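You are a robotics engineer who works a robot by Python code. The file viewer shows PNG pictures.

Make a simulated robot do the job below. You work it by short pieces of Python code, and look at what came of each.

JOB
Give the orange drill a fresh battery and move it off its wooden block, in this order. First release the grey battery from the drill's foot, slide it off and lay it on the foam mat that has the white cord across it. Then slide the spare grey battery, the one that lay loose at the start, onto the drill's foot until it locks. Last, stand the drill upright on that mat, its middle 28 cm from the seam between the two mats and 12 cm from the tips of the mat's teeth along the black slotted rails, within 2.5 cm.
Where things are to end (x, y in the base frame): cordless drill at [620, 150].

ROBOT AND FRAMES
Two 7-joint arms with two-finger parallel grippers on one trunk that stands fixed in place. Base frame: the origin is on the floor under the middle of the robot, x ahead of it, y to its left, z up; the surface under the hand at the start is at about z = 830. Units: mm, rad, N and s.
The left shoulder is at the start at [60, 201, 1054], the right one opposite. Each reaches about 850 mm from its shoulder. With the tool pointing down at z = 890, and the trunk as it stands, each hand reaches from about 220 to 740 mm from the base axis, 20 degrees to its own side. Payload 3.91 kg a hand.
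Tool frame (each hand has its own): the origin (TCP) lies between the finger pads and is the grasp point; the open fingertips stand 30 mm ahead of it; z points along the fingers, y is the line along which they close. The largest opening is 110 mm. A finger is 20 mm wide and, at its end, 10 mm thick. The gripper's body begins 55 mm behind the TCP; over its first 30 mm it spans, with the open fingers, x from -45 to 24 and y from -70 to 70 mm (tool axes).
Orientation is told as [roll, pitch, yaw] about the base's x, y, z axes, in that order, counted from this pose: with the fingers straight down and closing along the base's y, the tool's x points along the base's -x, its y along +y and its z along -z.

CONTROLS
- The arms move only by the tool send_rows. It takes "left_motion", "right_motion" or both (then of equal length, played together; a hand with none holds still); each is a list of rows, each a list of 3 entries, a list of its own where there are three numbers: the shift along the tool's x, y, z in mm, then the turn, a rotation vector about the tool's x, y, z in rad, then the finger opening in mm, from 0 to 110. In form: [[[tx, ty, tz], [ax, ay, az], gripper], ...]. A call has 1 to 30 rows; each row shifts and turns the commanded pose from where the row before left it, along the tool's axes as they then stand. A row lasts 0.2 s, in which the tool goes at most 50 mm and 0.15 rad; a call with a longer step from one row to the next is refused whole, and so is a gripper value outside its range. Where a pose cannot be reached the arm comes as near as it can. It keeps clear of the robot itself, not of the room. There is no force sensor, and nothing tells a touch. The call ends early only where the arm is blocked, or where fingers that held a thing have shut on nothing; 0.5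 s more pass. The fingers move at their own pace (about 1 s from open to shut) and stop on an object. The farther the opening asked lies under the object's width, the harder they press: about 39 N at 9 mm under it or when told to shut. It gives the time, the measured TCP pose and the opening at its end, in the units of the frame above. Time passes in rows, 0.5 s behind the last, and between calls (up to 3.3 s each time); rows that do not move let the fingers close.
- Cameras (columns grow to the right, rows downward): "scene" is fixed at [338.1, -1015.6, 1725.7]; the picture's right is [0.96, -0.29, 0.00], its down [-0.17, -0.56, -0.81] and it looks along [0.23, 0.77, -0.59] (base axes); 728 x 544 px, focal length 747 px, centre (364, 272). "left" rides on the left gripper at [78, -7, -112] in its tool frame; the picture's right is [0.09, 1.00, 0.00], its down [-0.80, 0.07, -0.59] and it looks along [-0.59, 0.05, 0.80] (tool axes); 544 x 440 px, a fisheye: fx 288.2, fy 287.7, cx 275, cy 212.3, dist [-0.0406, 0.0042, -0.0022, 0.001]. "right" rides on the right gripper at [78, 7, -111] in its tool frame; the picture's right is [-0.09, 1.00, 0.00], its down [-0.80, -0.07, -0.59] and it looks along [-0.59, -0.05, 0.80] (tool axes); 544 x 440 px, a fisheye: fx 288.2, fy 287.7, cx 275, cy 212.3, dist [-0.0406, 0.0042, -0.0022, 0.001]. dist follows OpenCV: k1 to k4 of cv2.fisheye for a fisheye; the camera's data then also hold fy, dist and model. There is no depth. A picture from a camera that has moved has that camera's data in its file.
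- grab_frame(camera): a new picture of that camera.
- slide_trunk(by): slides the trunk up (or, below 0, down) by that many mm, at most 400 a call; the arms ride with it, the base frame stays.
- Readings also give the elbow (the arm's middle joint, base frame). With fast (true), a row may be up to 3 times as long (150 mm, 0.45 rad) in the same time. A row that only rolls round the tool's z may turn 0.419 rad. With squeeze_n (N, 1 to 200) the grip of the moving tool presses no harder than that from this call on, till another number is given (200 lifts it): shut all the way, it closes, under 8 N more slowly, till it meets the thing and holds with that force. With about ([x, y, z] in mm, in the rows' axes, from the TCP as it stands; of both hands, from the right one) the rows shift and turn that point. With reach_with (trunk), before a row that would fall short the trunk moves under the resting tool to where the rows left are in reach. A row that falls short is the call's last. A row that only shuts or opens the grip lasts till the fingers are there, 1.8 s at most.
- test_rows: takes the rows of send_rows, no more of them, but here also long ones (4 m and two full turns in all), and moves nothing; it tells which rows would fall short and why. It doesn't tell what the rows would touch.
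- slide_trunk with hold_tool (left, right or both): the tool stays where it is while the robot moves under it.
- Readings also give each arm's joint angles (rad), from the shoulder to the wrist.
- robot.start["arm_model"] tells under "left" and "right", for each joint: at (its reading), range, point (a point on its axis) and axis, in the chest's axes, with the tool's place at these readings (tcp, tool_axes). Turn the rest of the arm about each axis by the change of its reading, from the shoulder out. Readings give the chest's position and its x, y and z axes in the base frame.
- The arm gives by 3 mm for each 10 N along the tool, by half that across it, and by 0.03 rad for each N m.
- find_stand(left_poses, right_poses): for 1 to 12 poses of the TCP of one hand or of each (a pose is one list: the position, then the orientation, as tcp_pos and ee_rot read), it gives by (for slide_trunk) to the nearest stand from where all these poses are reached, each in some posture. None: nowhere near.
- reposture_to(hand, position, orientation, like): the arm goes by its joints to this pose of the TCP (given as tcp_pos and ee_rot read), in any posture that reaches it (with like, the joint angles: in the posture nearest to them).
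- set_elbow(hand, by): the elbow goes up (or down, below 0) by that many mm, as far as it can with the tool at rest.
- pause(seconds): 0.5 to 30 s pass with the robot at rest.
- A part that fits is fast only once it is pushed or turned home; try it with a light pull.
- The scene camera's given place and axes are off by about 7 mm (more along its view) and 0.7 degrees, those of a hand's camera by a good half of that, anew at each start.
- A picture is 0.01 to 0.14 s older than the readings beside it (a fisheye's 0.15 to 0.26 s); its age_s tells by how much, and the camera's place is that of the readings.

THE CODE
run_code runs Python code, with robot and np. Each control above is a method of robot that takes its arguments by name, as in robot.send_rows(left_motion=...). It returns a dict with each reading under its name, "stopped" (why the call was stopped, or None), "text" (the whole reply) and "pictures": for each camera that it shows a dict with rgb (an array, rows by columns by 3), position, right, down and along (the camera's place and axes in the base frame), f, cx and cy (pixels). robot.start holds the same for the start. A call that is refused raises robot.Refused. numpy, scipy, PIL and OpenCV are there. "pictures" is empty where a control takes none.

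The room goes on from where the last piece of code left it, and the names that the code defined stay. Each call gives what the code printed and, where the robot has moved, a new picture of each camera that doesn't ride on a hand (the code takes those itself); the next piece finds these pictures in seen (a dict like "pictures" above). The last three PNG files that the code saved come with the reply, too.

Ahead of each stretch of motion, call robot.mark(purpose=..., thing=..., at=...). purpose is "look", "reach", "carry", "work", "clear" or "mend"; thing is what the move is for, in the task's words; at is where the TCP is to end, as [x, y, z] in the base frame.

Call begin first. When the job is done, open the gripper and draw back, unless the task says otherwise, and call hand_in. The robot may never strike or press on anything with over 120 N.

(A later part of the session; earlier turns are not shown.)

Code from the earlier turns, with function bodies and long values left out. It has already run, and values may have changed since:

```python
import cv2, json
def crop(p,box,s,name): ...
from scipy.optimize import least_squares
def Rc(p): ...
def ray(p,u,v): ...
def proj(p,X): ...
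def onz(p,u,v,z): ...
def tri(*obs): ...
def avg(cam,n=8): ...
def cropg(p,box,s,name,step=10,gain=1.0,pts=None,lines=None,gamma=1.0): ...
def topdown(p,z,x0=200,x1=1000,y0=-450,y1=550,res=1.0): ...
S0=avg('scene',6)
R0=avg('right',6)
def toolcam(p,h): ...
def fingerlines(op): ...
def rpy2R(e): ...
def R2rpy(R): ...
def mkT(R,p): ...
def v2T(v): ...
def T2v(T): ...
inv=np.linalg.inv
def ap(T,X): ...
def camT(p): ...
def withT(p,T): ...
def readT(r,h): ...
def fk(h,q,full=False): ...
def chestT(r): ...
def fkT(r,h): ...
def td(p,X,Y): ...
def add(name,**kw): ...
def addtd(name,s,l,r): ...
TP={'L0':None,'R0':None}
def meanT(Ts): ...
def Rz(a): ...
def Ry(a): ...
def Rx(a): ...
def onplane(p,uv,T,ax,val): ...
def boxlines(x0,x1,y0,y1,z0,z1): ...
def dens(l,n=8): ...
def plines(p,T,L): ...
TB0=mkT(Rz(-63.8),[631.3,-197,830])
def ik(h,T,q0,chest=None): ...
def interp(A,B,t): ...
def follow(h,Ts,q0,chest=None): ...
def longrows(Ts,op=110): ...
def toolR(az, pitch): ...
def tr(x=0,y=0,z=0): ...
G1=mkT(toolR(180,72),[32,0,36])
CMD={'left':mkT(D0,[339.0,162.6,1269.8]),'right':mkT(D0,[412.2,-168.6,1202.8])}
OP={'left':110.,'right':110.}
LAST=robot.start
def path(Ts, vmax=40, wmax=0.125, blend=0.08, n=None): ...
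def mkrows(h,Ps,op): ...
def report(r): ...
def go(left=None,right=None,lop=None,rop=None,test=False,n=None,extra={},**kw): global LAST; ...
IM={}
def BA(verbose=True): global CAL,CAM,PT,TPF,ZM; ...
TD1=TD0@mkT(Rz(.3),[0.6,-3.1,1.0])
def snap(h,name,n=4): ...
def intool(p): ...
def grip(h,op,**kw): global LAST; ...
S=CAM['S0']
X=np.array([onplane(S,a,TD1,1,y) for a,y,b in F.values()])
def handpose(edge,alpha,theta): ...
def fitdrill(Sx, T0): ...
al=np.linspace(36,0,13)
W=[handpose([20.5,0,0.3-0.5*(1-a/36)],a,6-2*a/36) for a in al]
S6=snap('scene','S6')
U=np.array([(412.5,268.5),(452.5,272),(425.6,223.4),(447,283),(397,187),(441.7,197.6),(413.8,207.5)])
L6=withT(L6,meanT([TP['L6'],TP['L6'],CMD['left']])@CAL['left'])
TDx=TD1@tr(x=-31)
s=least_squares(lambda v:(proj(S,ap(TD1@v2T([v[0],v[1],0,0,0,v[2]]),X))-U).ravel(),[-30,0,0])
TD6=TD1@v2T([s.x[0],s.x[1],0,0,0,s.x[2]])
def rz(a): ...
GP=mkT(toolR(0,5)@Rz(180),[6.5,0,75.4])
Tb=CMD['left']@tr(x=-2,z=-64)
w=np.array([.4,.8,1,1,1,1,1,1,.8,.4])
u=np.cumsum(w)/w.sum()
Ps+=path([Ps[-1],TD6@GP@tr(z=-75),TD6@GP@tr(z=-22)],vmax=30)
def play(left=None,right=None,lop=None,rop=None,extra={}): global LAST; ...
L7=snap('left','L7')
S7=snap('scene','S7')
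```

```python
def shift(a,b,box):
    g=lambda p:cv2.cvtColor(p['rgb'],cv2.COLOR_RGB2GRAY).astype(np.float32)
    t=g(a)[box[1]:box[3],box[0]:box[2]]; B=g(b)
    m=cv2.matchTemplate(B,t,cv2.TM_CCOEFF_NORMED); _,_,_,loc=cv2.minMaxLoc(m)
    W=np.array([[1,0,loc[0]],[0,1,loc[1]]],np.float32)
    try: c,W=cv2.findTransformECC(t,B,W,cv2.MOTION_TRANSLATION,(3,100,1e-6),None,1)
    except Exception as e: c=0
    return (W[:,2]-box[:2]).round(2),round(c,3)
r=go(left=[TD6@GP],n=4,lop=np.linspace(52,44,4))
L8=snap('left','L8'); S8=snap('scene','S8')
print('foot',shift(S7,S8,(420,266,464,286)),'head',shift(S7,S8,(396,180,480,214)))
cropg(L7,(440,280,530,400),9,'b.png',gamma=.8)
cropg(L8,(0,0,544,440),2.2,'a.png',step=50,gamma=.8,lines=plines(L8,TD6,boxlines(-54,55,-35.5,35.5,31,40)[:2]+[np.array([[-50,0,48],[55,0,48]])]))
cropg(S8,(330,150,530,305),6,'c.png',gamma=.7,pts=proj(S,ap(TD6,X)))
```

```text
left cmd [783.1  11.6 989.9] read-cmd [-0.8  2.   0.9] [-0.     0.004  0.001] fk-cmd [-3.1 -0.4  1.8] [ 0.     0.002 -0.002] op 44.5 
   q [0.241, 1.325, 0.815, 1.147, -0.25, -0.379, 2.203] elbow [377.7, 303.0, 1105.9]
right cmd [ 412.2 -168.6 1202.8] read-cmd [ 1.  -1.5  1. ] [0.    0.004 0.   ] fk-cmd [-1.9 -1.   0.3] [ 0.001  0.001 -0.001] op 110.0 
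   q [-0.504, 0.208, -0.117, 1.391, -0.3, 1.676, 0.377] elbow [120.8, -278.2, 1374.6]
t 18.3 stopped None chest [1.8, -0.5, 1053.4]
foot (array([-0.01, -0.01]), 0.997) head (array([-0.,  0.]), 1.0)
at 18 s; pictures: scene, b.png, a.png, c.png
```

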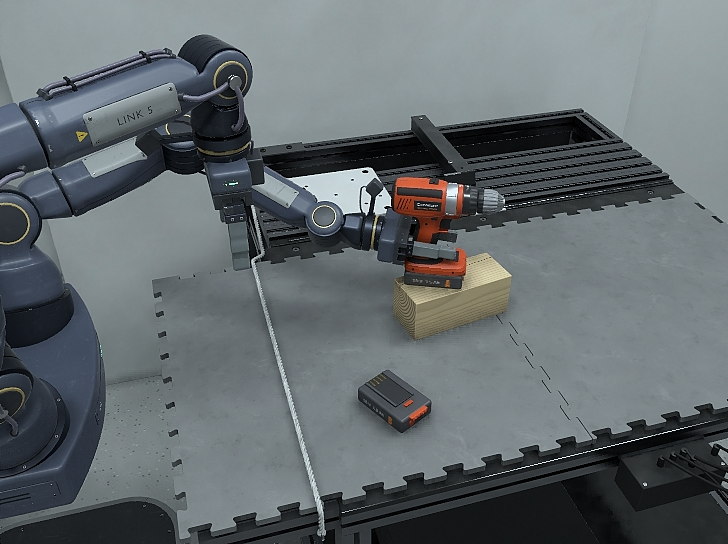

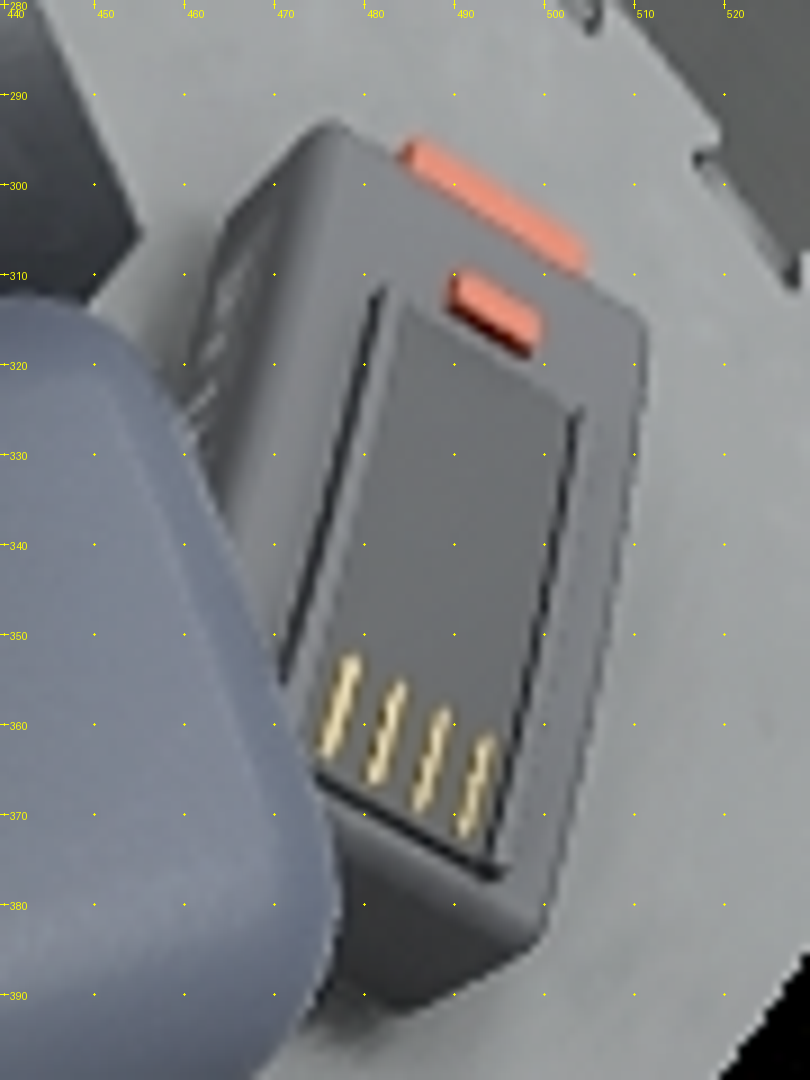

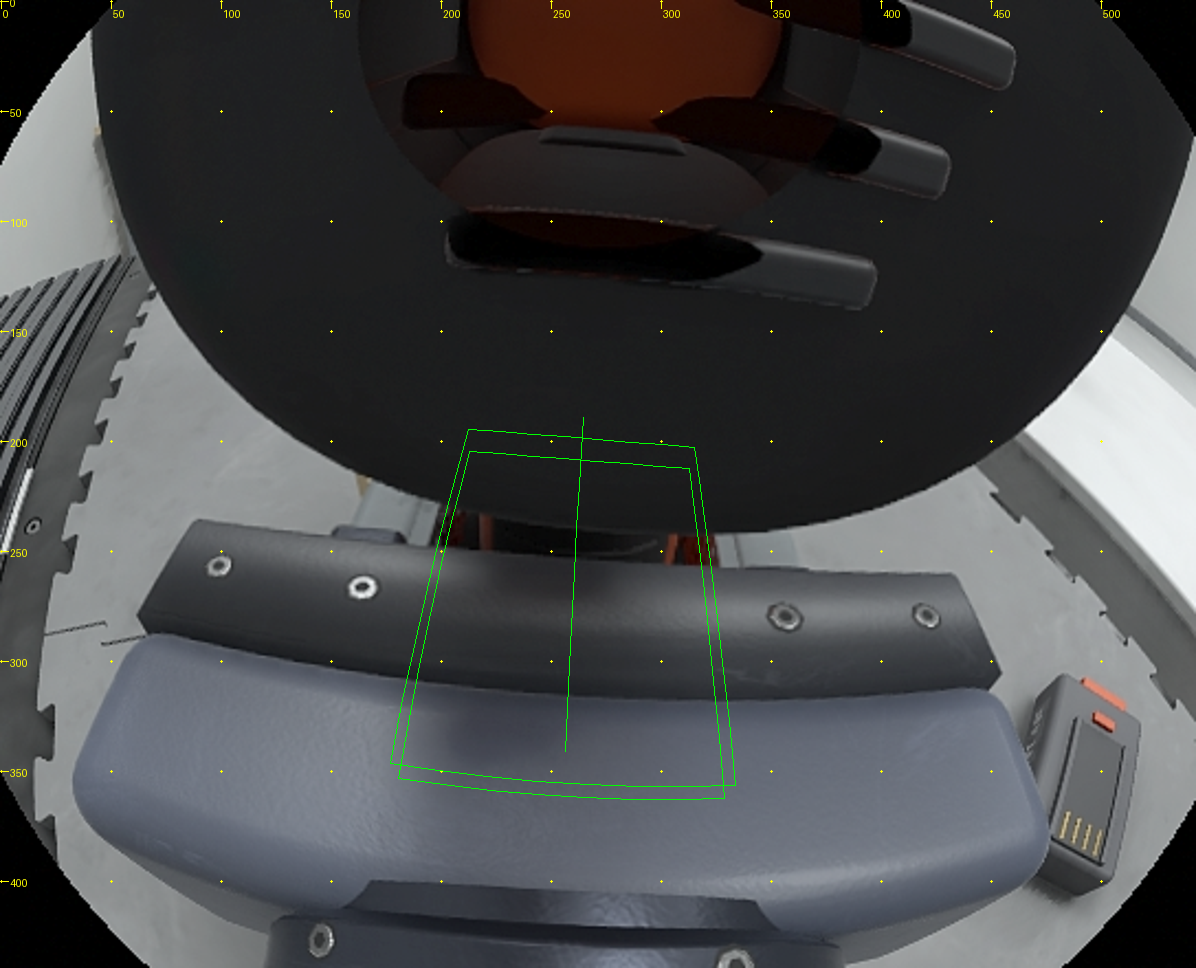

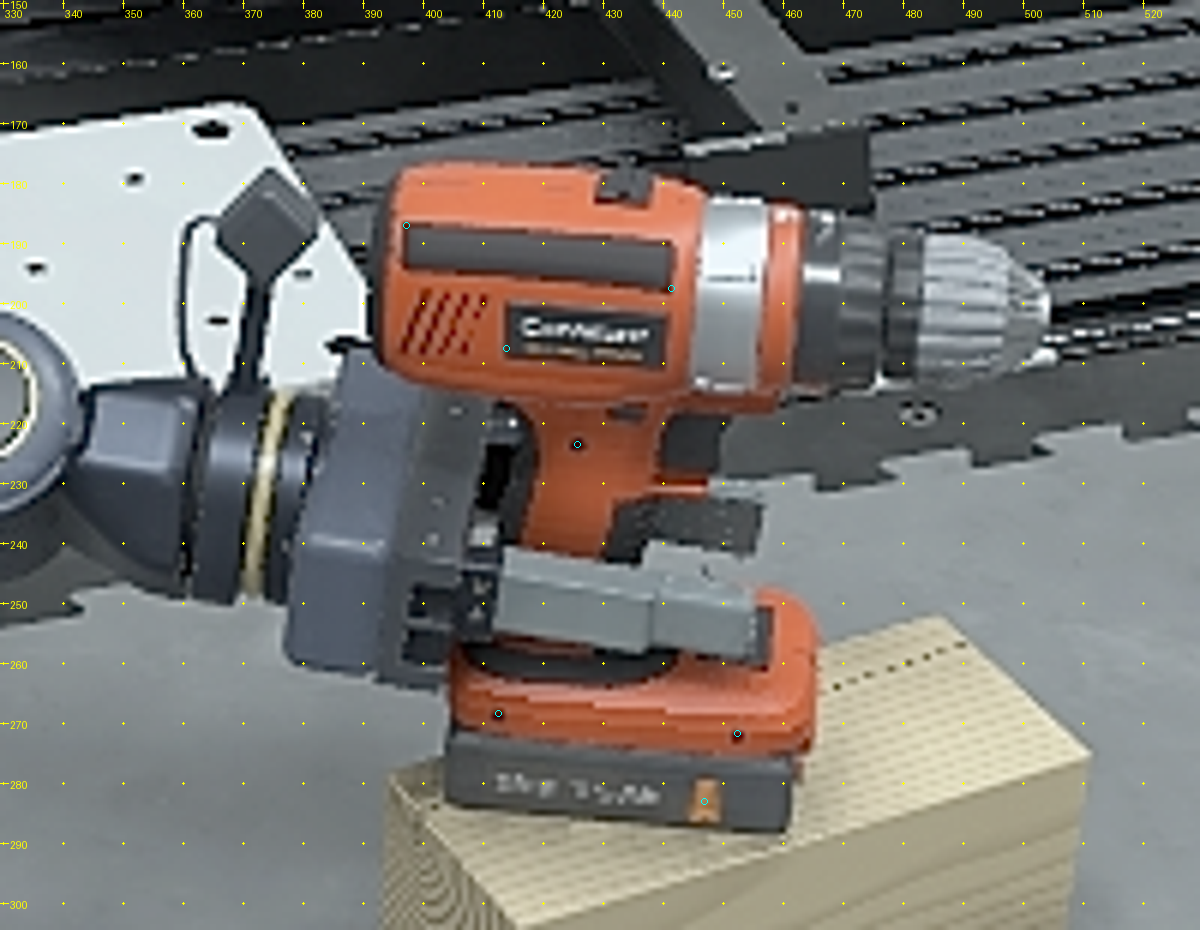

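```python
BODY=boxlines(-23,23,-55,55,-70,-55)+boxlines(-45,-23,-19,19,-95,-56)+boxlines(-10,10,-32,-22,0,30)
cropg(S8,(355,200,465,295),11,'a.png',gamma=.6,lines=plines(S,CMD['left'],BODY))
cropg(S7,(345,200,455,295),11,'b.png',gamma=.6)
cropg(S6,(340,190,450,285),11,'c.png',gamma=.6,lines=plines(S,TP['L6'],BODY[:12]))
print(ap(inv(TD6),TP['L8'][:3,3]),ap(inv(TD6),TP['L7'][:3,3]))
for a,b in [((231,72),(204,113)),((332,82),(396,129)),((221,41),(183,46)),((347,54),(430,79))]:
    Xx,e=tri((L7,*a),(L8,*b)); print(ap(inv(TD6),Xx),e)
```

```text
[ 4.572  1.022 75.934] [-16.289   0.837  78.102]
[-76.393   8.048 154.763] [0.4, 0.4]
[-80.503  -6.009 156.285] [0.4, 0.4]
[-71.21   10.999 159.32 ] [0.1, 0.1]
[-81.727  -6.883 160.756] [0.3, 0.3]
at 18 s; pictures: a.png, b.png, c.png
```

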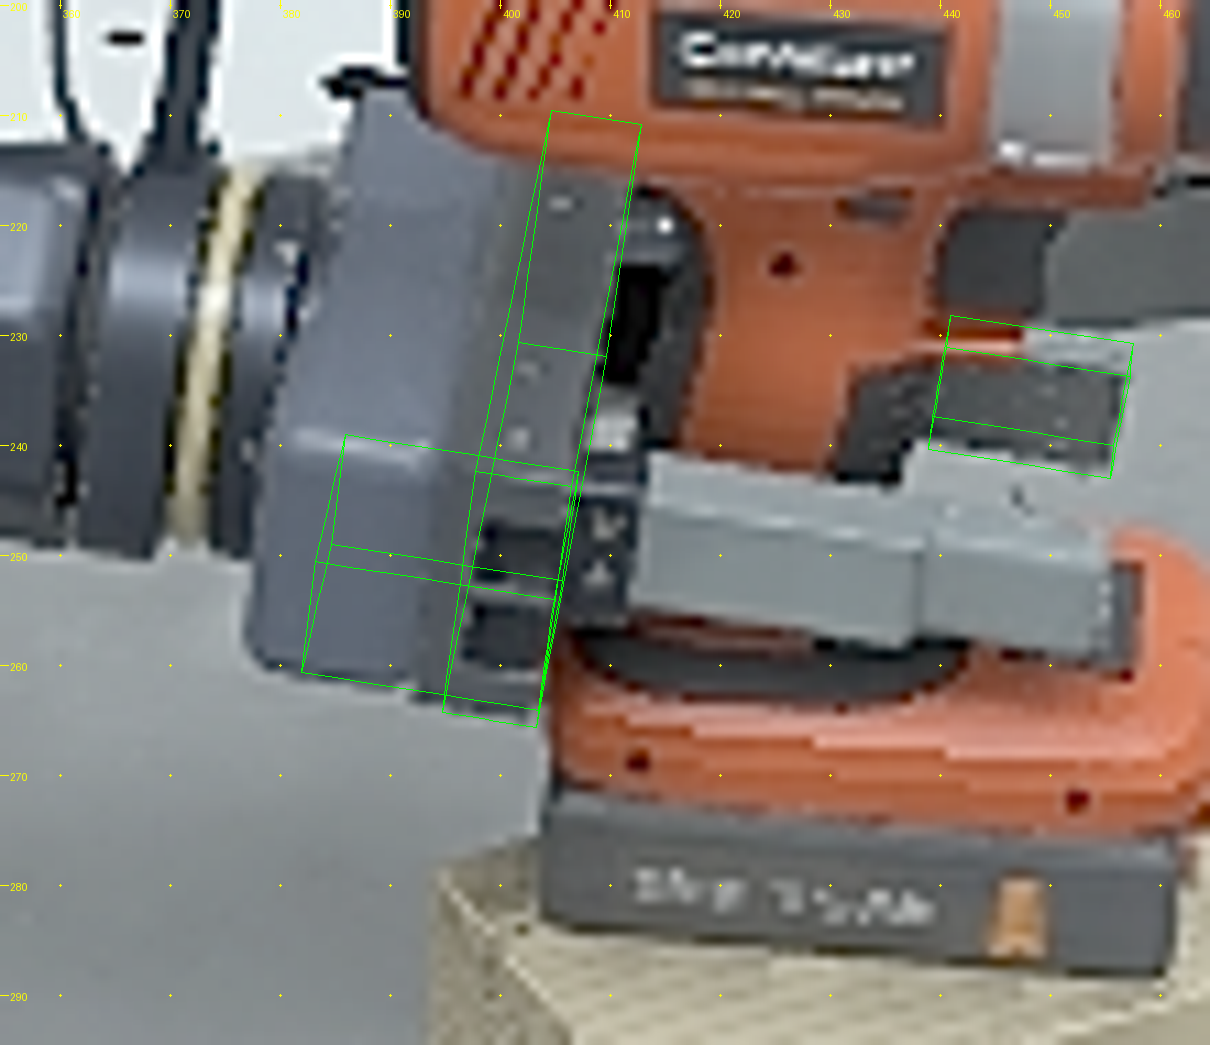

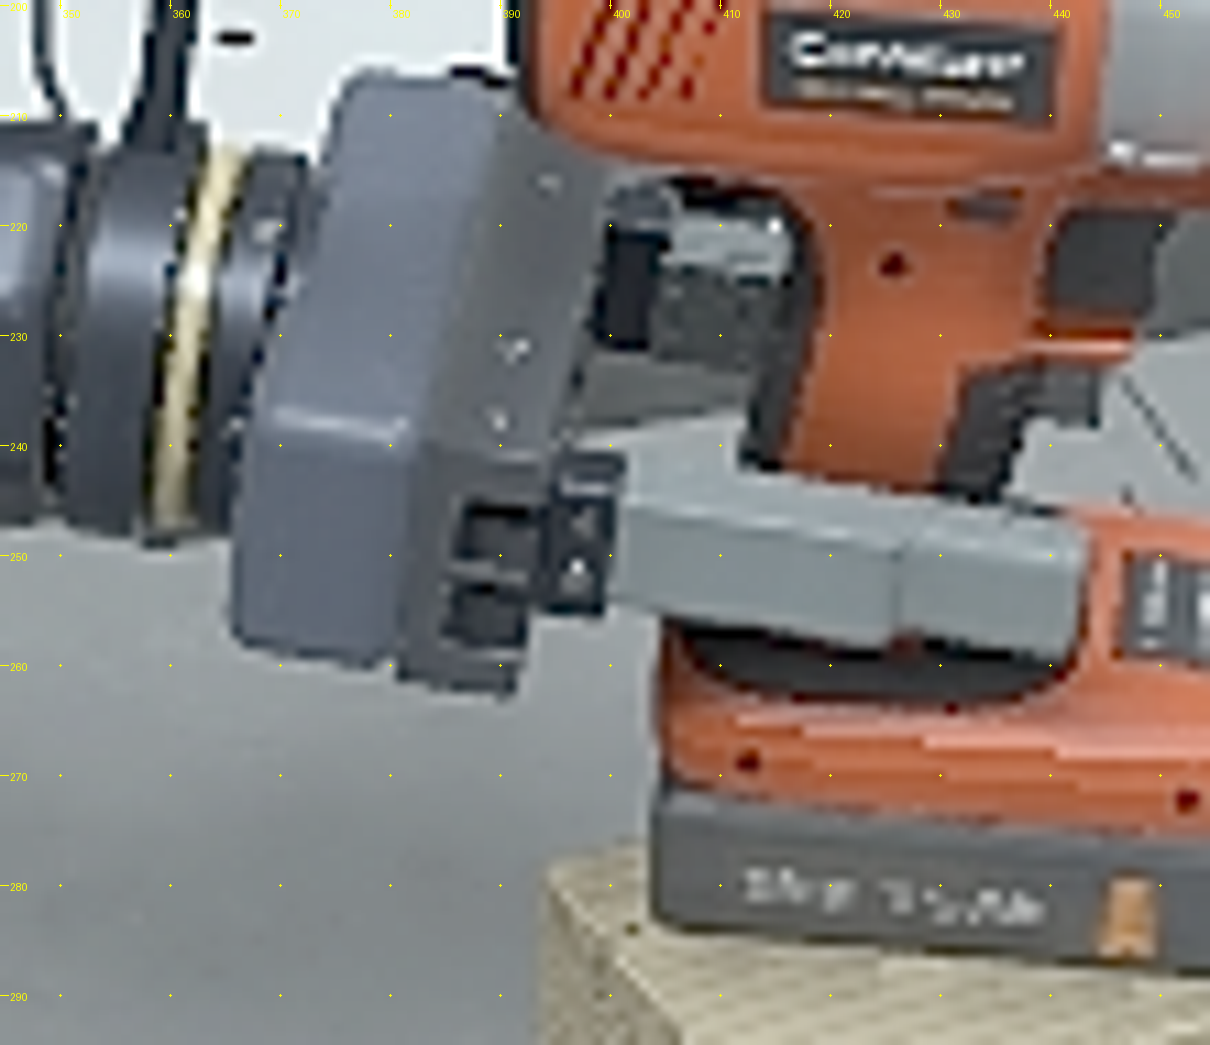

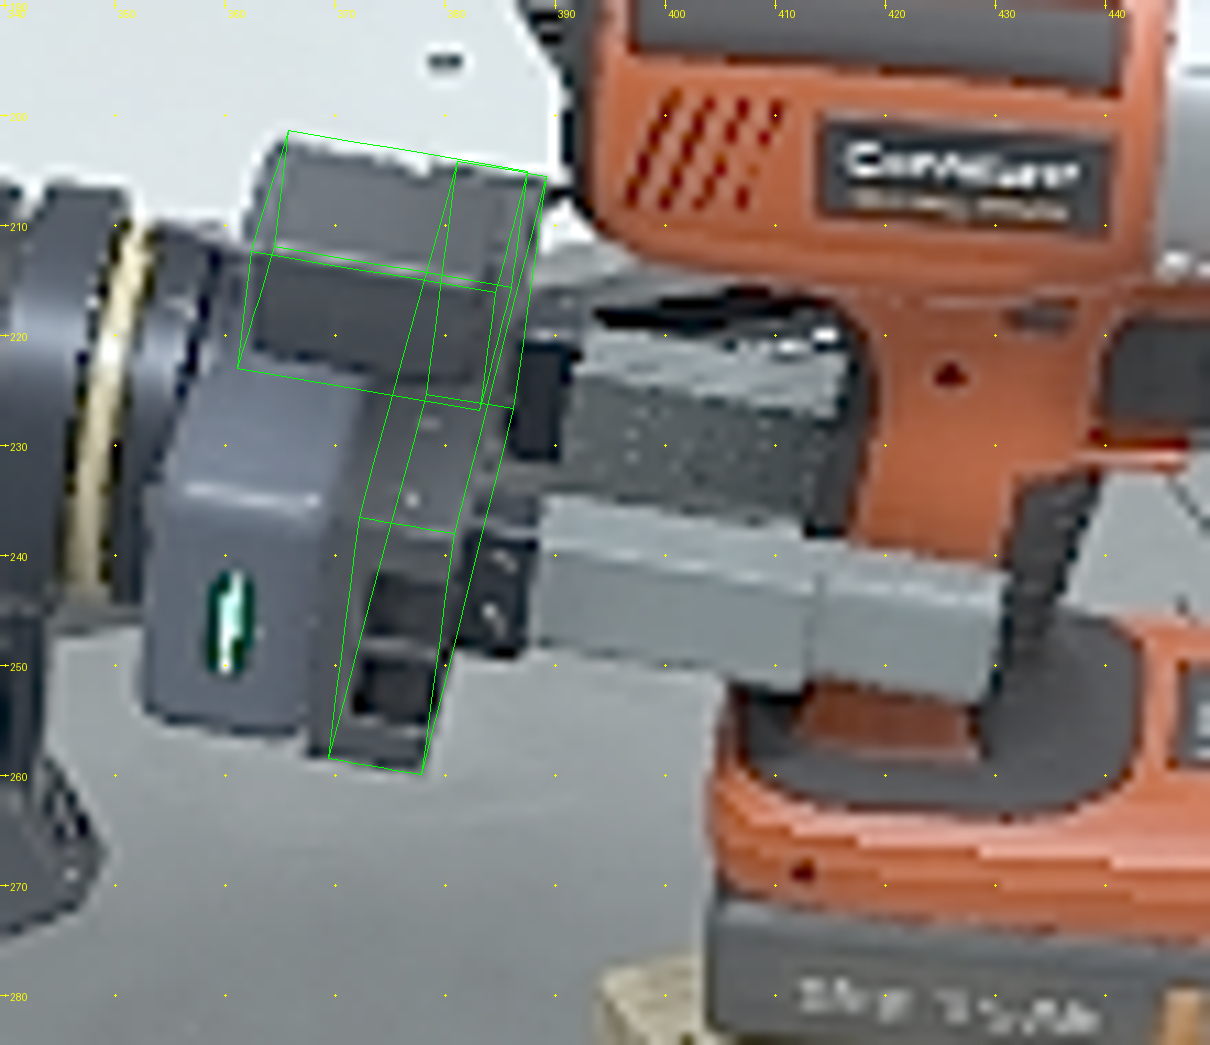

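```python
GP=mkT(toolR(0,5)@Rz(180),[10.5,-.5,74.2])
r=go(left=[TD6@GP],n=2,lop=41)
S9=snap('scene','S9'); L9=snap('left','L9')
print('foot',shift(S7,S9,(420,266,464,286)),'head',shift(S7,S9,(396,180,480,214)))
cropg(S9,(355,170,465,295),9,'a.png',gamma=.6)
print(ap(inv(TD6),TP['L9'][:3,3]))
```

```text
left cmd [786.5   9.5 988.7] read-cmd [-1.9 -0.1  0.2] [-0.     0.005  0.003] fk-cmd [-3.5 -0.3  2.6] [ 0.     0.005 -0.001] op 41.5 
   q [0.23, 1.332, 0.812, 1.126, -0.244, -0.37, 2.201] elbow [381.8, 299.2, 1104.2]
right cmd [ 412.2 -168.6 1202.8] read-cmd [ 0.7 -1.4  1.2] [0.    0.004 0.   ] fk-cmd [-2.2 -0.9  0.4] [ 0.001  0.001 -0.001] op 110.0 
   q [-0.504, 0.208, -0.117, 1.391, -0.3, 1.676, 0.377] elbow [120.8, -278.2, 1374.6]
t 19.0 stopped None chest [1.5, -0.4, 1053.4]
foot (array([-0.02, -0.02]), 0.995) head (array([0.01, 0.01]), 0.997)
[ 8.135 -1.113 74.767]
at 19 s; pictures: scene, a.png
```

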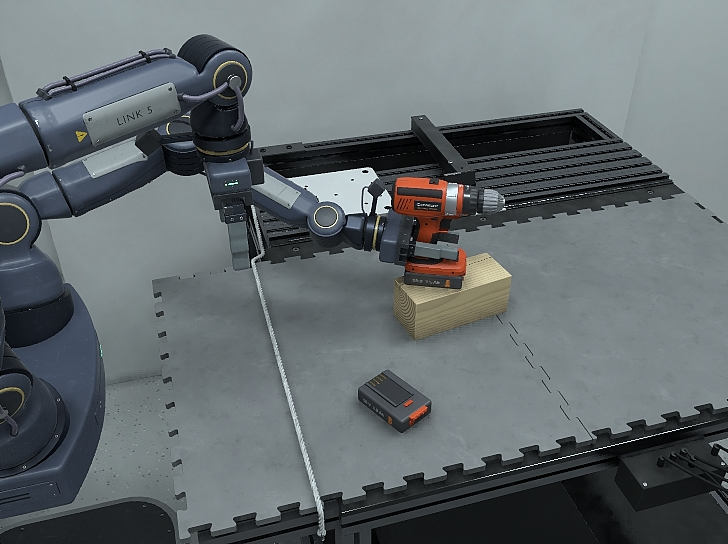

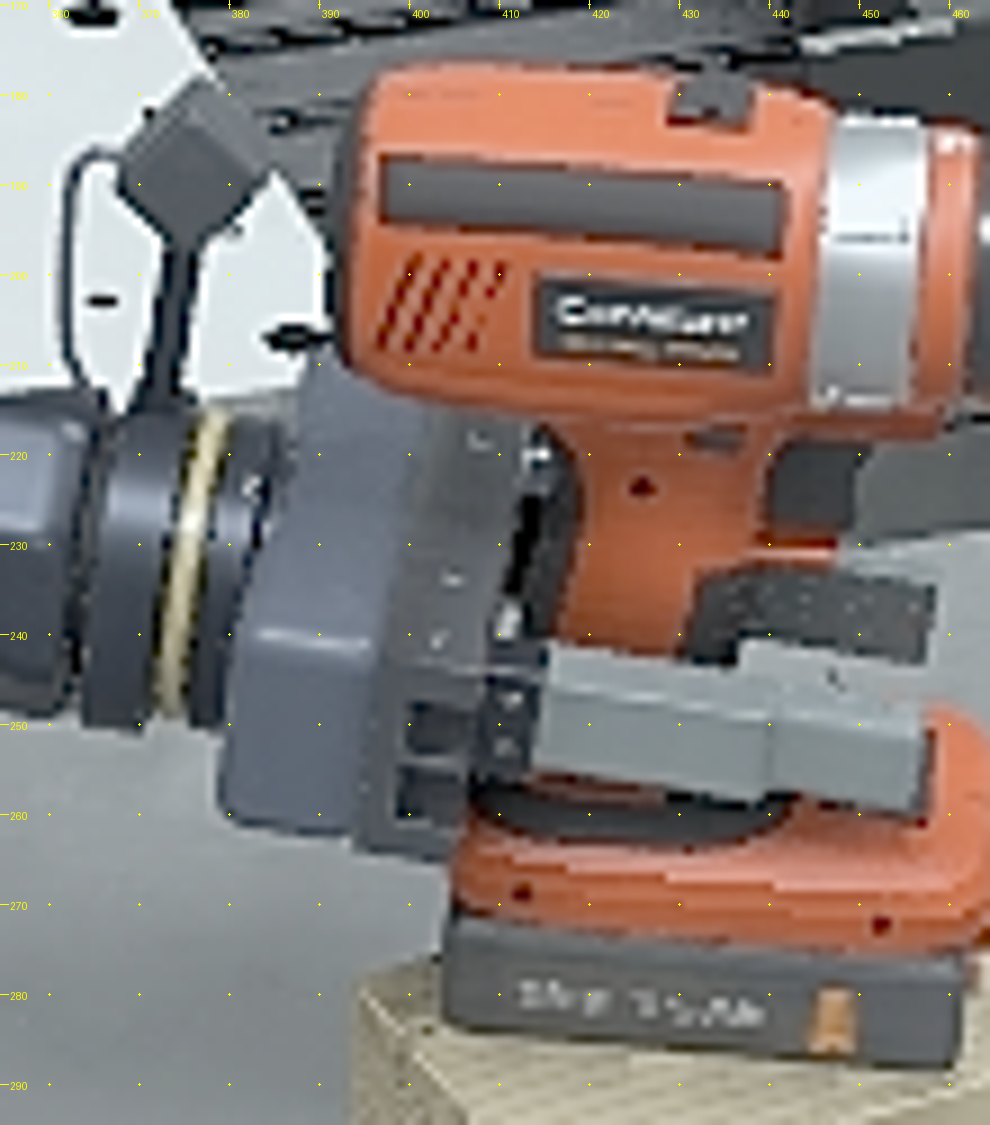

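```python
for a,b in((S8,S7),(S8,S9)):
    for box,Xt in(((362,176,386,200),(87,7,-122)),((378,232,404,262),(0,55,-75)),((364,212,384,246),(20,25,-115))):
        print(shift(a,b,box),proj(S,ap(b['cmd']['left'],Xt))-proj(S,ap(a['cmd']['left'],Xt)))
cropg(L9,(0,0,544,440),2.2,'a.png',step=50,gamma=.6)
```

```text
(array([-11.89,  -1.81]), 0.823) [[-12.703  -1.951]]
(array([-11.73,  -2.  ]), 0.964) [[-12.632  -2.011]]
(array([-11.55,  -1.78]), 0.936) [[-12.461  -1.961]]
(array([1.83, 0.68]), 0.914) [[2.276 0.937]]
(array([1.92, 0.59]), 0.945) [[2.262 0.939]]
(array([1.86, 0.38]), 0.966) [[2.233 0.925]]
at 19 s; pictures: a.png
```

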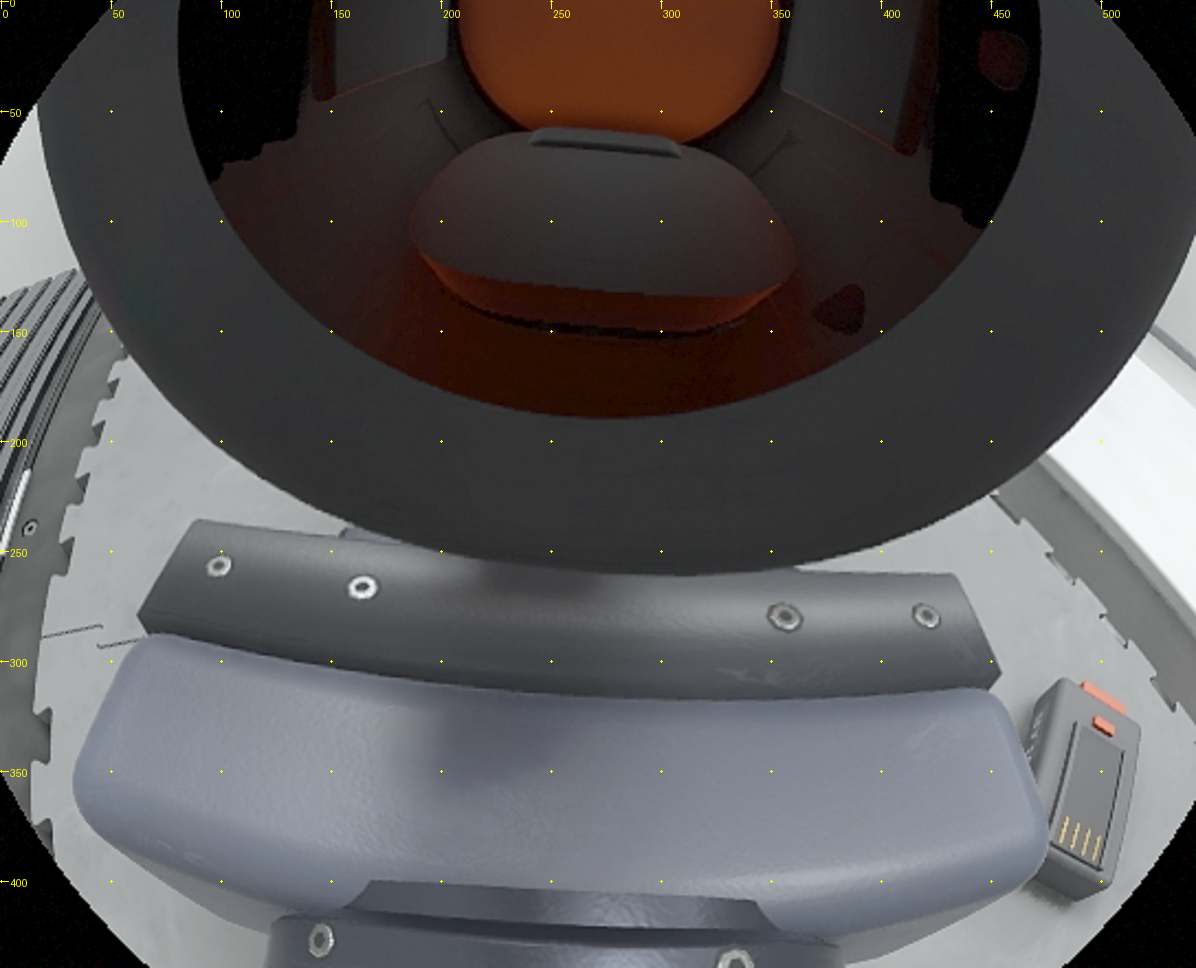

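```python
GP=mkT(toolR(0,5)@Rz(180),[13,-.5,74.0])
r=go(left=[TD6@GP],n=1,lop=41)
S10=snap('scene','S10'); L10=snap('left','L10')
print('foot',shift(S7,S10,(420,266,464,286)),'head',shift(S7,S10,(396,180,480,214)),'hand',shift(S9,S10,(366,212,386,246)))
r=grip('left',0)
S11=snap('scene','S11'); L11=snap('left','L11')
print('foot',shift(S7,S11,(420,266,464,286)),'head',shift(S7,S11,(396,180,480,214)),'hand',shift(S9,S11,(366,212,386,246)))
print(ap(inv(TD6),TP['L10'][:3,3]),ap(inv(TD6),TP['L11'][:3,3]))
cropg(S11,(355,170,465,295),9,'a.png',gamma=.6)
cropg(L11,(0,0,544,440),2.2,'b.png',step=50,gamma=.6)
```

```text
left cmd [788.8   8.4 988.5] read-cmd [-1.8  0.5  0.2] [0.001 0.005 0.002] fk-cmd [-2.8  0.9  1.1] [0.003 0.004 0.001] op 41.5 
   q [0.227, 1.34, 0.813, 1.11, -0.25, -0.363, 2.201] elbow [380.7, 296.6, 1100.6]
right cmd [ 412.2 -168.6 1202.8] read-cmd [ 1.2 -1.6  0.9] [0.    0.004 0.   ] fk-cmd [-2.  -1.   0.4] [0.001 0.001 0.001] op 110.0 
   q [-0.504, 0.208, -0.117, 1.391, -0.3, 1.676, 0.375] elbow [120.8, -278.2, 1374.6]
t 19.5 stopped None chest [1.7, -0.5, 1053.4]
foot (array([1.63, 0.14]), 0.952) head (array([1.75, 0.15]), 0.97) hand (array([1.68, 0.31]), 0.938)
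left cmd [788.8   8.4 988.5] read-cmd [-1.5  0.6  0.4] [-0.     0.002 -0.   ] fk-cmd [-2.5  1.2  1.6] [0.001 0.    0.002] op 35.7 
   q [0.229, 1.344, 0.819, 1.108, -0.257, -0.365, 2.201] elbow [381.9, 296.5, 1097.9]
right cmd [ 412.2 -168.6 1202.8] read-cmd [ 1.  -1.4  1.1] [0.    0.004 0.   ] fk-cmd [-2.2 -0.9  0.4] [0.001 0.001 0.001] op 110.0 
   q [-0.504, 0.208, -0.117, 1.391, -0.3, 1.676, 0.375] elbow [120.8, -278.2, 1374.6]
t 20.3 stopped None chest [1.5, -0.4, 1053.4]
foot (array([1.72, 0.24]), 0.931) head (array([1.89, 0.21]), 0.966) hand (array([1.66, 0.47]), 0.938)
[10.874 -0.822 73.74 ] [10.956  0.176 74.704]
at 20 s; pictures: scene, a.png, b.png
```

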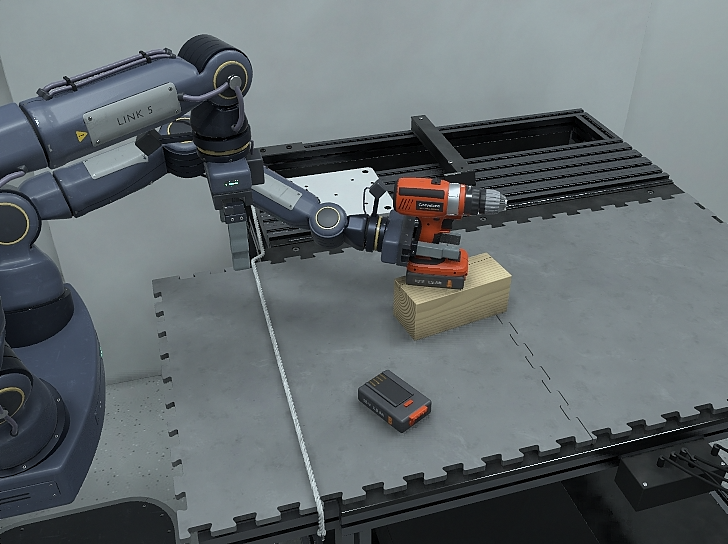

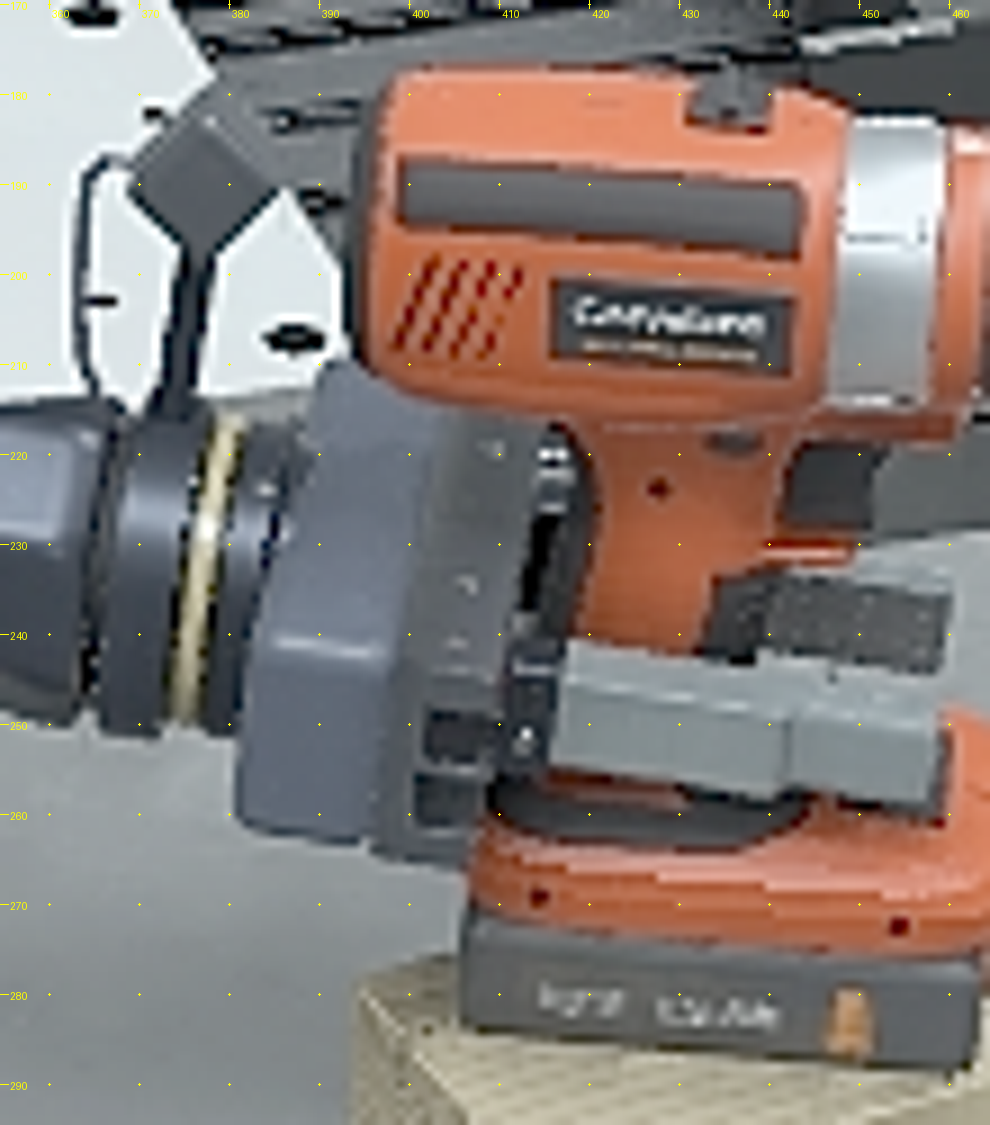

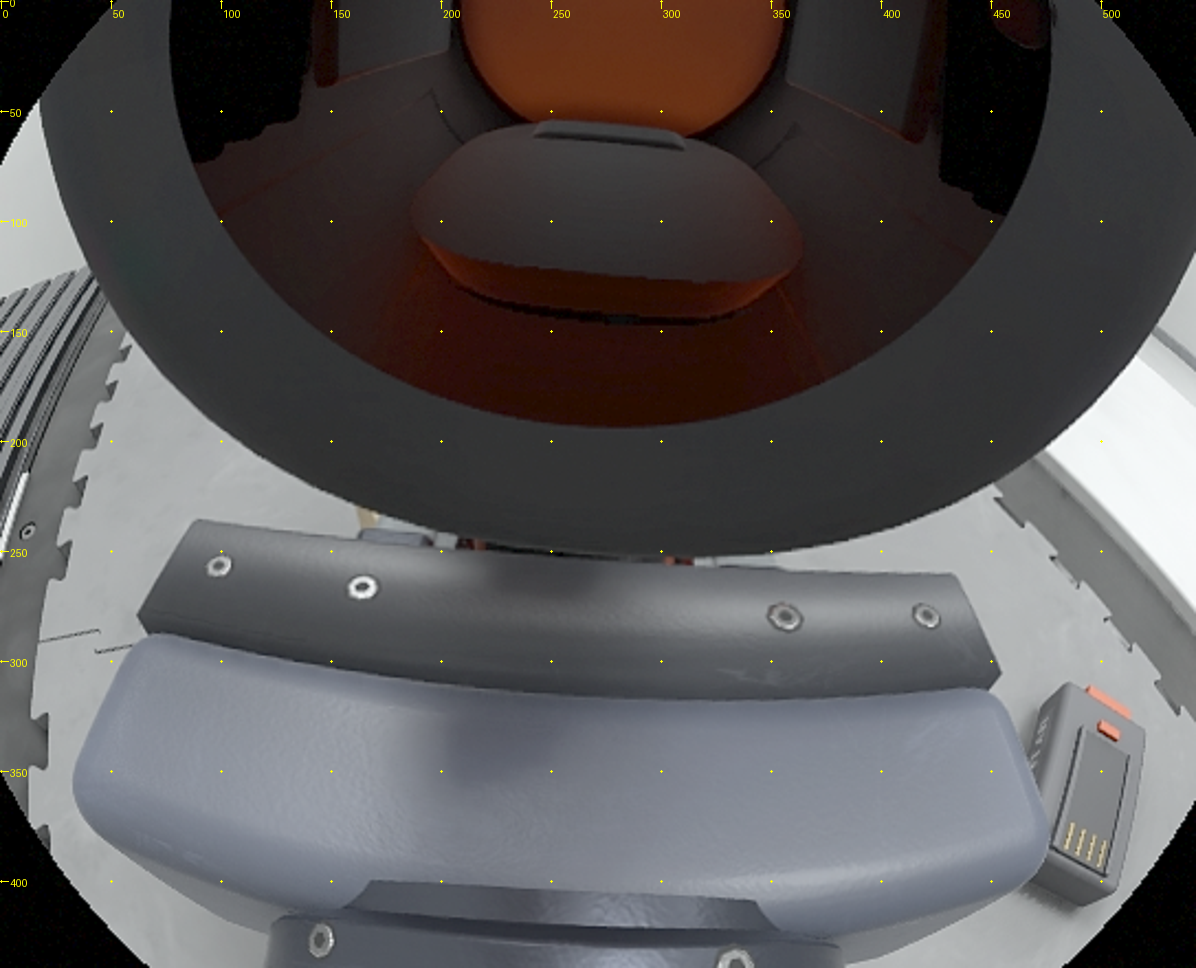

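```python
TD11=TD6@tr(x=3.1,y=-.2)
GP=mkT(toolR(0,5.1)@Rz(180),[7.9,-.1,74.2])
TDrem=mkT(Rz(-26),[600,-50,980])
robot.mark(purpose='carry',thing='orange drill',at=(TDrem@GP)[:3,3].tolist())
r=go(left=[tr(z=22)@TD11@GP],n=3)
S12=snap('scene','S12'); L12=snap('left','L12')
print('foot',shift(S11,S12,(422,266,466,284)),'head',shift(S11,S12,(398,182,482,212)),'hand',shift(S11,S12,(368,212,388,246)))
cropg(S12,(330,150,530,305),6,'a.png',gamma=.7,pts=proj(S,ap(tr(z=22)@TD11,X)))
cropg(L12,(0,0,544,440),2.2,'b.png',step=50,gamma=.6)
```

```text
left cmd [ 787.     9.5 1010.7] read-cmd [-1.1  0.4 -1.4] [0.001 0.004 0.001] fk-cmd [-3.3  1.3 -0.9] [-0.001 -0.     0.   ] op 35.7 
   q [0.213, 1.288, 0.798, 1.133, -0.19, -0.36, 2.187] elbow [376.3, 296.4, 1119.6]
right cmd [ 412.2 -168.6 1202.8] read-cmd [ 1.3 -1.5  1.1] [0.    0.004 0.   ] fk-cmd [-2.5  0.7 -0.9] [0.    0.003 0.001] op 110.0 
   q [-0.506, 0.206, -0.117, 1.393, -0.3, 1.677, 0.377] elbow [121.6, -283.6, 1375.4]
t 21.4 stopped None chest [2.1, 1.0, 1052.3]
foot (array([-0.31, -9.64]), 0.878) head (array([ -0.06, -10.97]), 0.966) hand (array([-0.8 , -9.99]), 0.873)
at 21 s; pictures: scene, a.png, b.png
```

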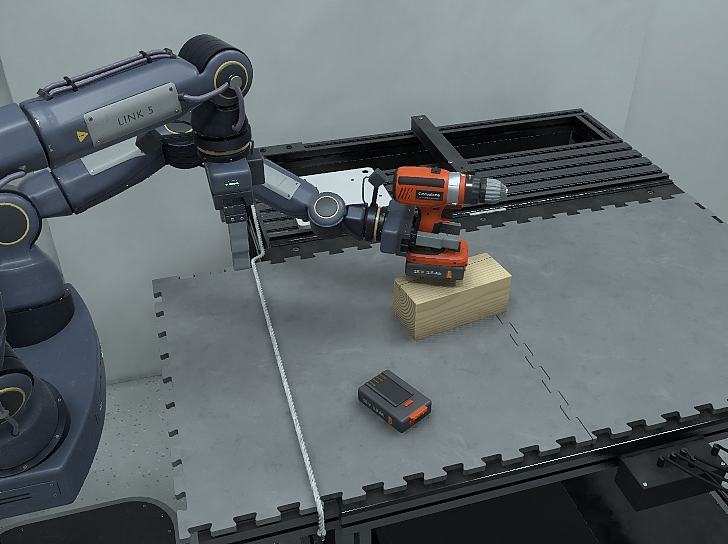

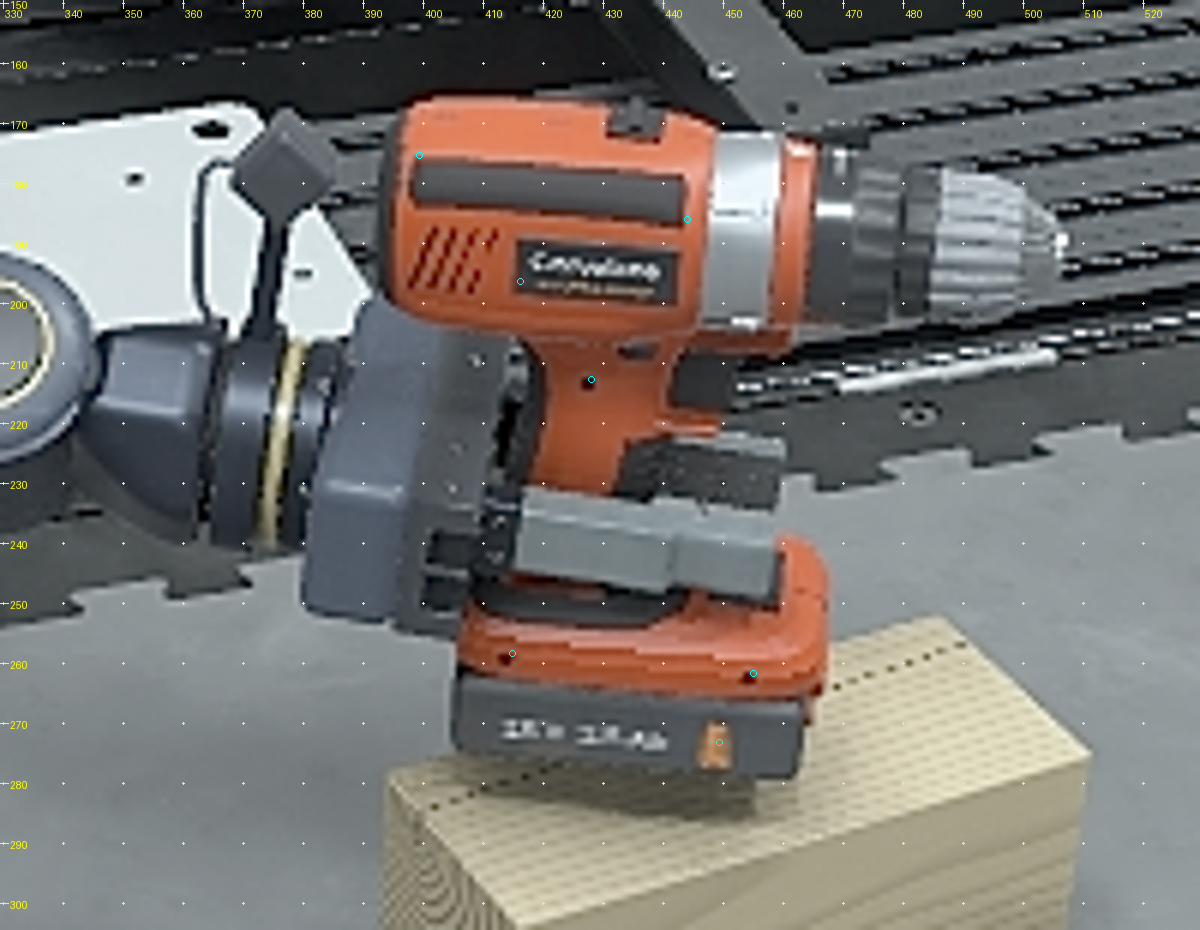

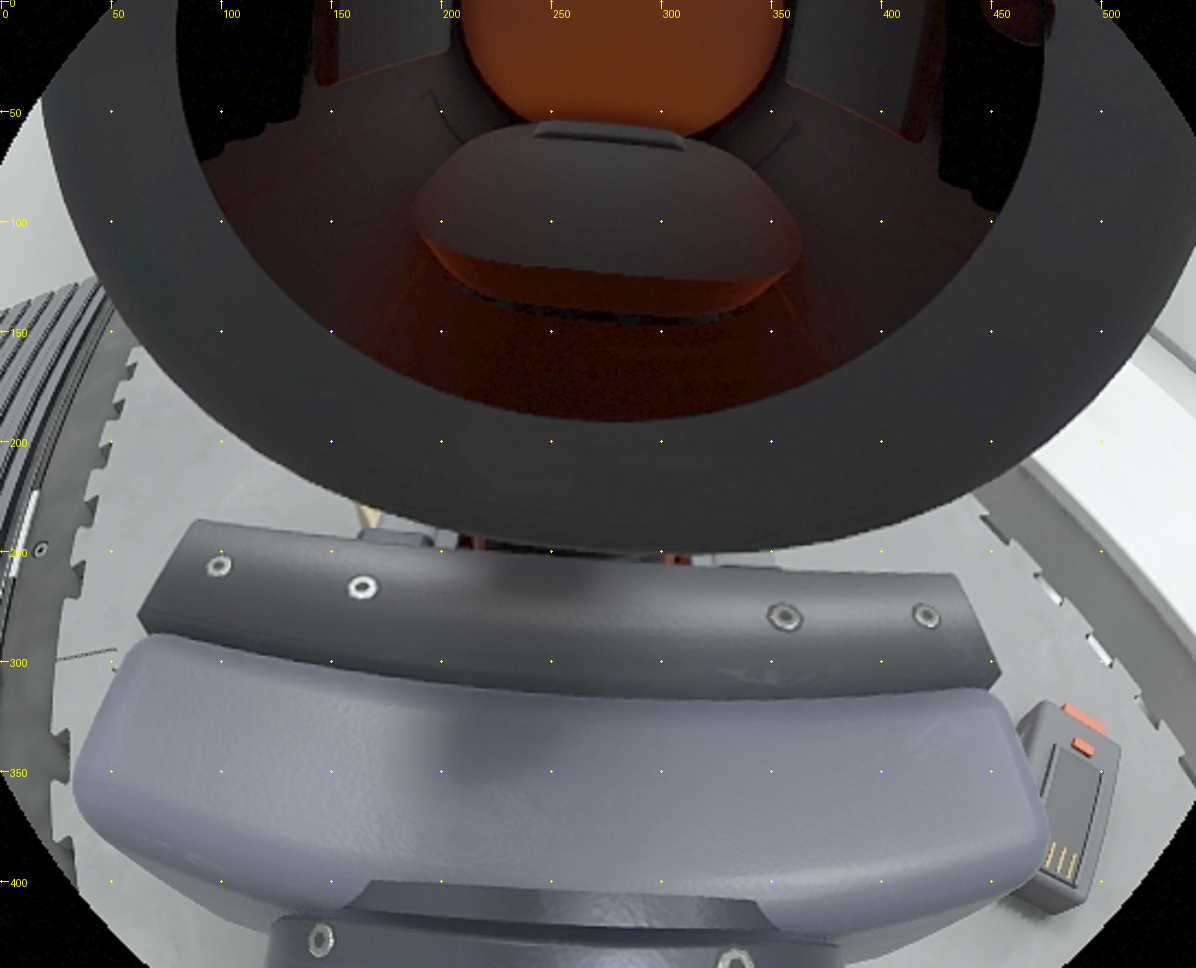

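```python
R_=CAM['R0'];L_=CAM['L0']
for z in (720,760,800,830):
    print(z,'R0',[onz(R_,*uv,z)[:2].round() for uv in[(57,10),(85,150),(120,220)]],'L7',[onz(L7,*uv,z)[:2].round() for uv in[(420,156),(480,195),(540,249)]],'L1',[onz(IM['L1'],*uv,z)[:2].round() for uv in[(10,70)]])
GS=mkT(toolR(90,9),[2.5,-23.6,14.6])
print('finger corners',ap(GS,[[10,0,30],[-10,0,30],[-10,0,-12],[24,0,-55],[35,0,-110],[86,0,-109]]))
TBlay=mkT(Rz(0),[545,-282,831.5])
for hd,pos in ((-26,[570,-60,970]),(-15,[540,-80,970])):
    TDrem=mkT(Rz(hd),pos)
    Rs=[CMD['right'],TDrem@GS@tr(z=-70),TDrem@GS,TDrem@tr(x=110)@GS,TDrem@tr(x=110,y=-60)@GS,tr(z=130)@TBlay@GS,TBlay@GS,TBlay@GS@tr(z=-50),tr(z=100)@TBlay@GS@tr(z=-50),tr(z=60)@TB0@G1,TB0@G1]
    follow('right',Rs,LAST['right_joint angles']); print(robot.test_rows(right_motion=longrows(Rs))['text'])
    follow('left',[CMD['left'],TDrem@GP],LAST['left_joint angles'])
cropg(S0,(160,440,480,544),4,'a.png',gamma=.55,step=20)
cropg(R0,(0,0,240,250),5,'b.png',gamma=.8,step=20)
```

```text
720 R0 [array([ 129., -672.]), array([ 528., -692.]), array([ 766., -671.])] L7 [array([1126., -687.]), array([ 902., -755.]), array([ 640., -793.])] L1 [array([  911., -1466.])]
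760 R0 [array([ 143., -638.]), array([ 515., -656.]), array([ 737., -637.])] L7 [array([1075., -603.]), array([ 876., -663.]), array([ 643., -698.])] L1 [array([  859., -1214.])]
800 R0 [array([ 157., -604.]), array([ 502., -621.]), array([ 708., -603.])] L7 [array([1025., -519.]), array([ 850., -572.]), array([ 647., -602.])] L1 [array([ 807., -963.])]
830 R0 [array([ 168., -578.]), array([ 492., -594.]), array([ 686., -577.])] L7 [array([ 987., -457.]), array([ 831., -503.]), array([ 649., -530.])] L1 [array([ 768., -774.])]
finger corners [[   2.5      4.466    0.03 ]
 [   2.5      7.595   19.784]
 [   2.5    -33.888   26.354]
 [   2.5    -81.677   -0.501]
 [   2.5   -137.721   -2.761]
 [   2.5   -144.711  -53.29 ]]
right [ 532. -144.  996.] [ 0.42  0.68  0.13  1.8   1.35  1.03 -2.55] 0.0 [ 254. -372. 1272.]
right [562. -82. 985.] [ 0.31  0.79  0.18  1.74  1.46  0.9  -2.59] 0.0 [ 289. -351. 1253.]
right [ 661. -131.  985.] [ 0.28  0.96  0.09  1.26  1.27  1.04 -2.25] 0.0 [ 327. -338. 1209.]
right [ 634. -184.  985.] [ 0.37  0.9   0.06  1.32  1.23  1.13 -2.27] 0.0 [ 307. -363. 1218.]
right [ 548. -306.  976.] [ 0.55  1.01 -0.02  0.95  0.88  1.82 -2.2 ] 0.0 [ 304. -403. 1172.]
right [ 548. -306.  846.] [ 0.61  1.3  -0.04  0.77  0.85  1.8  -2.33] 0.0 [ 328. -407. 1075.]
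right [ 548. -355.  854.] [ 0.67  1.37 -0.04  0.54  0.85  1.94 -2.24] 0.0 [ 320. -417. 1047.]
right [ 548. -355.  954.] [ 0.63  1.13 -0.02  0.73  0.87  1.95 -2.17] 0.0 [ 308. -419. 1129.]
right [ 645. -226.  926.] [-0.02  1.16 -0.38  0.59  0.26  1.55 -2.19] 0.0 [ 370. -242. 1182.]
right [ 645. -226.  866.] [ 0.01  1.24 -0.38  0.62  0.27  1.44 -2.22] 0.0 [ 379. -243. 1157.]
every row is in reach
left [ 577.  -64. 1044.] [ 0.13  1.02  0.79  1.91  0.13 -0.98  2.1 ] 0.0 [ 345.  298. 1208.]
right [ 518. -170.  996.] [ 0.42  0.71  0.05  1.66  1.13  1.26 -2.42] 0.0 [ 262. -374. 1263.]
right [ 536. -103.  985.] [ 0.32  0.79  0.11  1.67  1.22  1.11 -2.46] 0.0 [ 287. -353. 1253.]
right [ 643. -132.  985.] [ 0.28  1.01  0.06  1.15  1.13  1.24 -2.17] 0.0 [ 335. -336. 1196.]
right [ 627. -190.  985.] [ 0.37  0.98  0.03  1.14  1.09  1.35 -2.17] 0.0 [ 322. -360. 1197.]
right [ 548. -306.  976.] [ 0.55  1.01 -0.02  0.95  0.88  1.82 -2.2 ] 0.0 [ 304. -403. 1172.]
right [ 548. -306.  846.] [ 0.61  1.3  -0.04  0.77  0.85  1.8  -2.33] 0.0 [ 328. -406. 1075.]
right [ 548. -355.  854.] [ 0.67  1.37 -0.04  0.54  0.85  1.94 -2.24] 0.0 [ 320. -417. 1047.]
right [ 548. -355.  954.] [ 0.63  1.13 -0.03  0.73  0.88  1.95 -2.17] 0.0 [ 308. -419. 1129.]
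right [ 645. -226.  926.] [-0.02  1.16 -0.39  0.59  0.26  1.55 -2.19] 0.0 [ 370. -242. 1182.]
right [ 645. -226.  866.] [ 0.01  1.24 -0.38  0.62  0.27  1.44 -2.22] 0.0 [ 379. -242. 1157.]
every row is in reach
left [ 548.  -82. 1044.] [-0.04  1.07  0.79  1.93  0.33 -1.32  2.06] 0.0 [ 357.  246. 1210.]
at 21 s; pictures: scene, a.png, b.png
```

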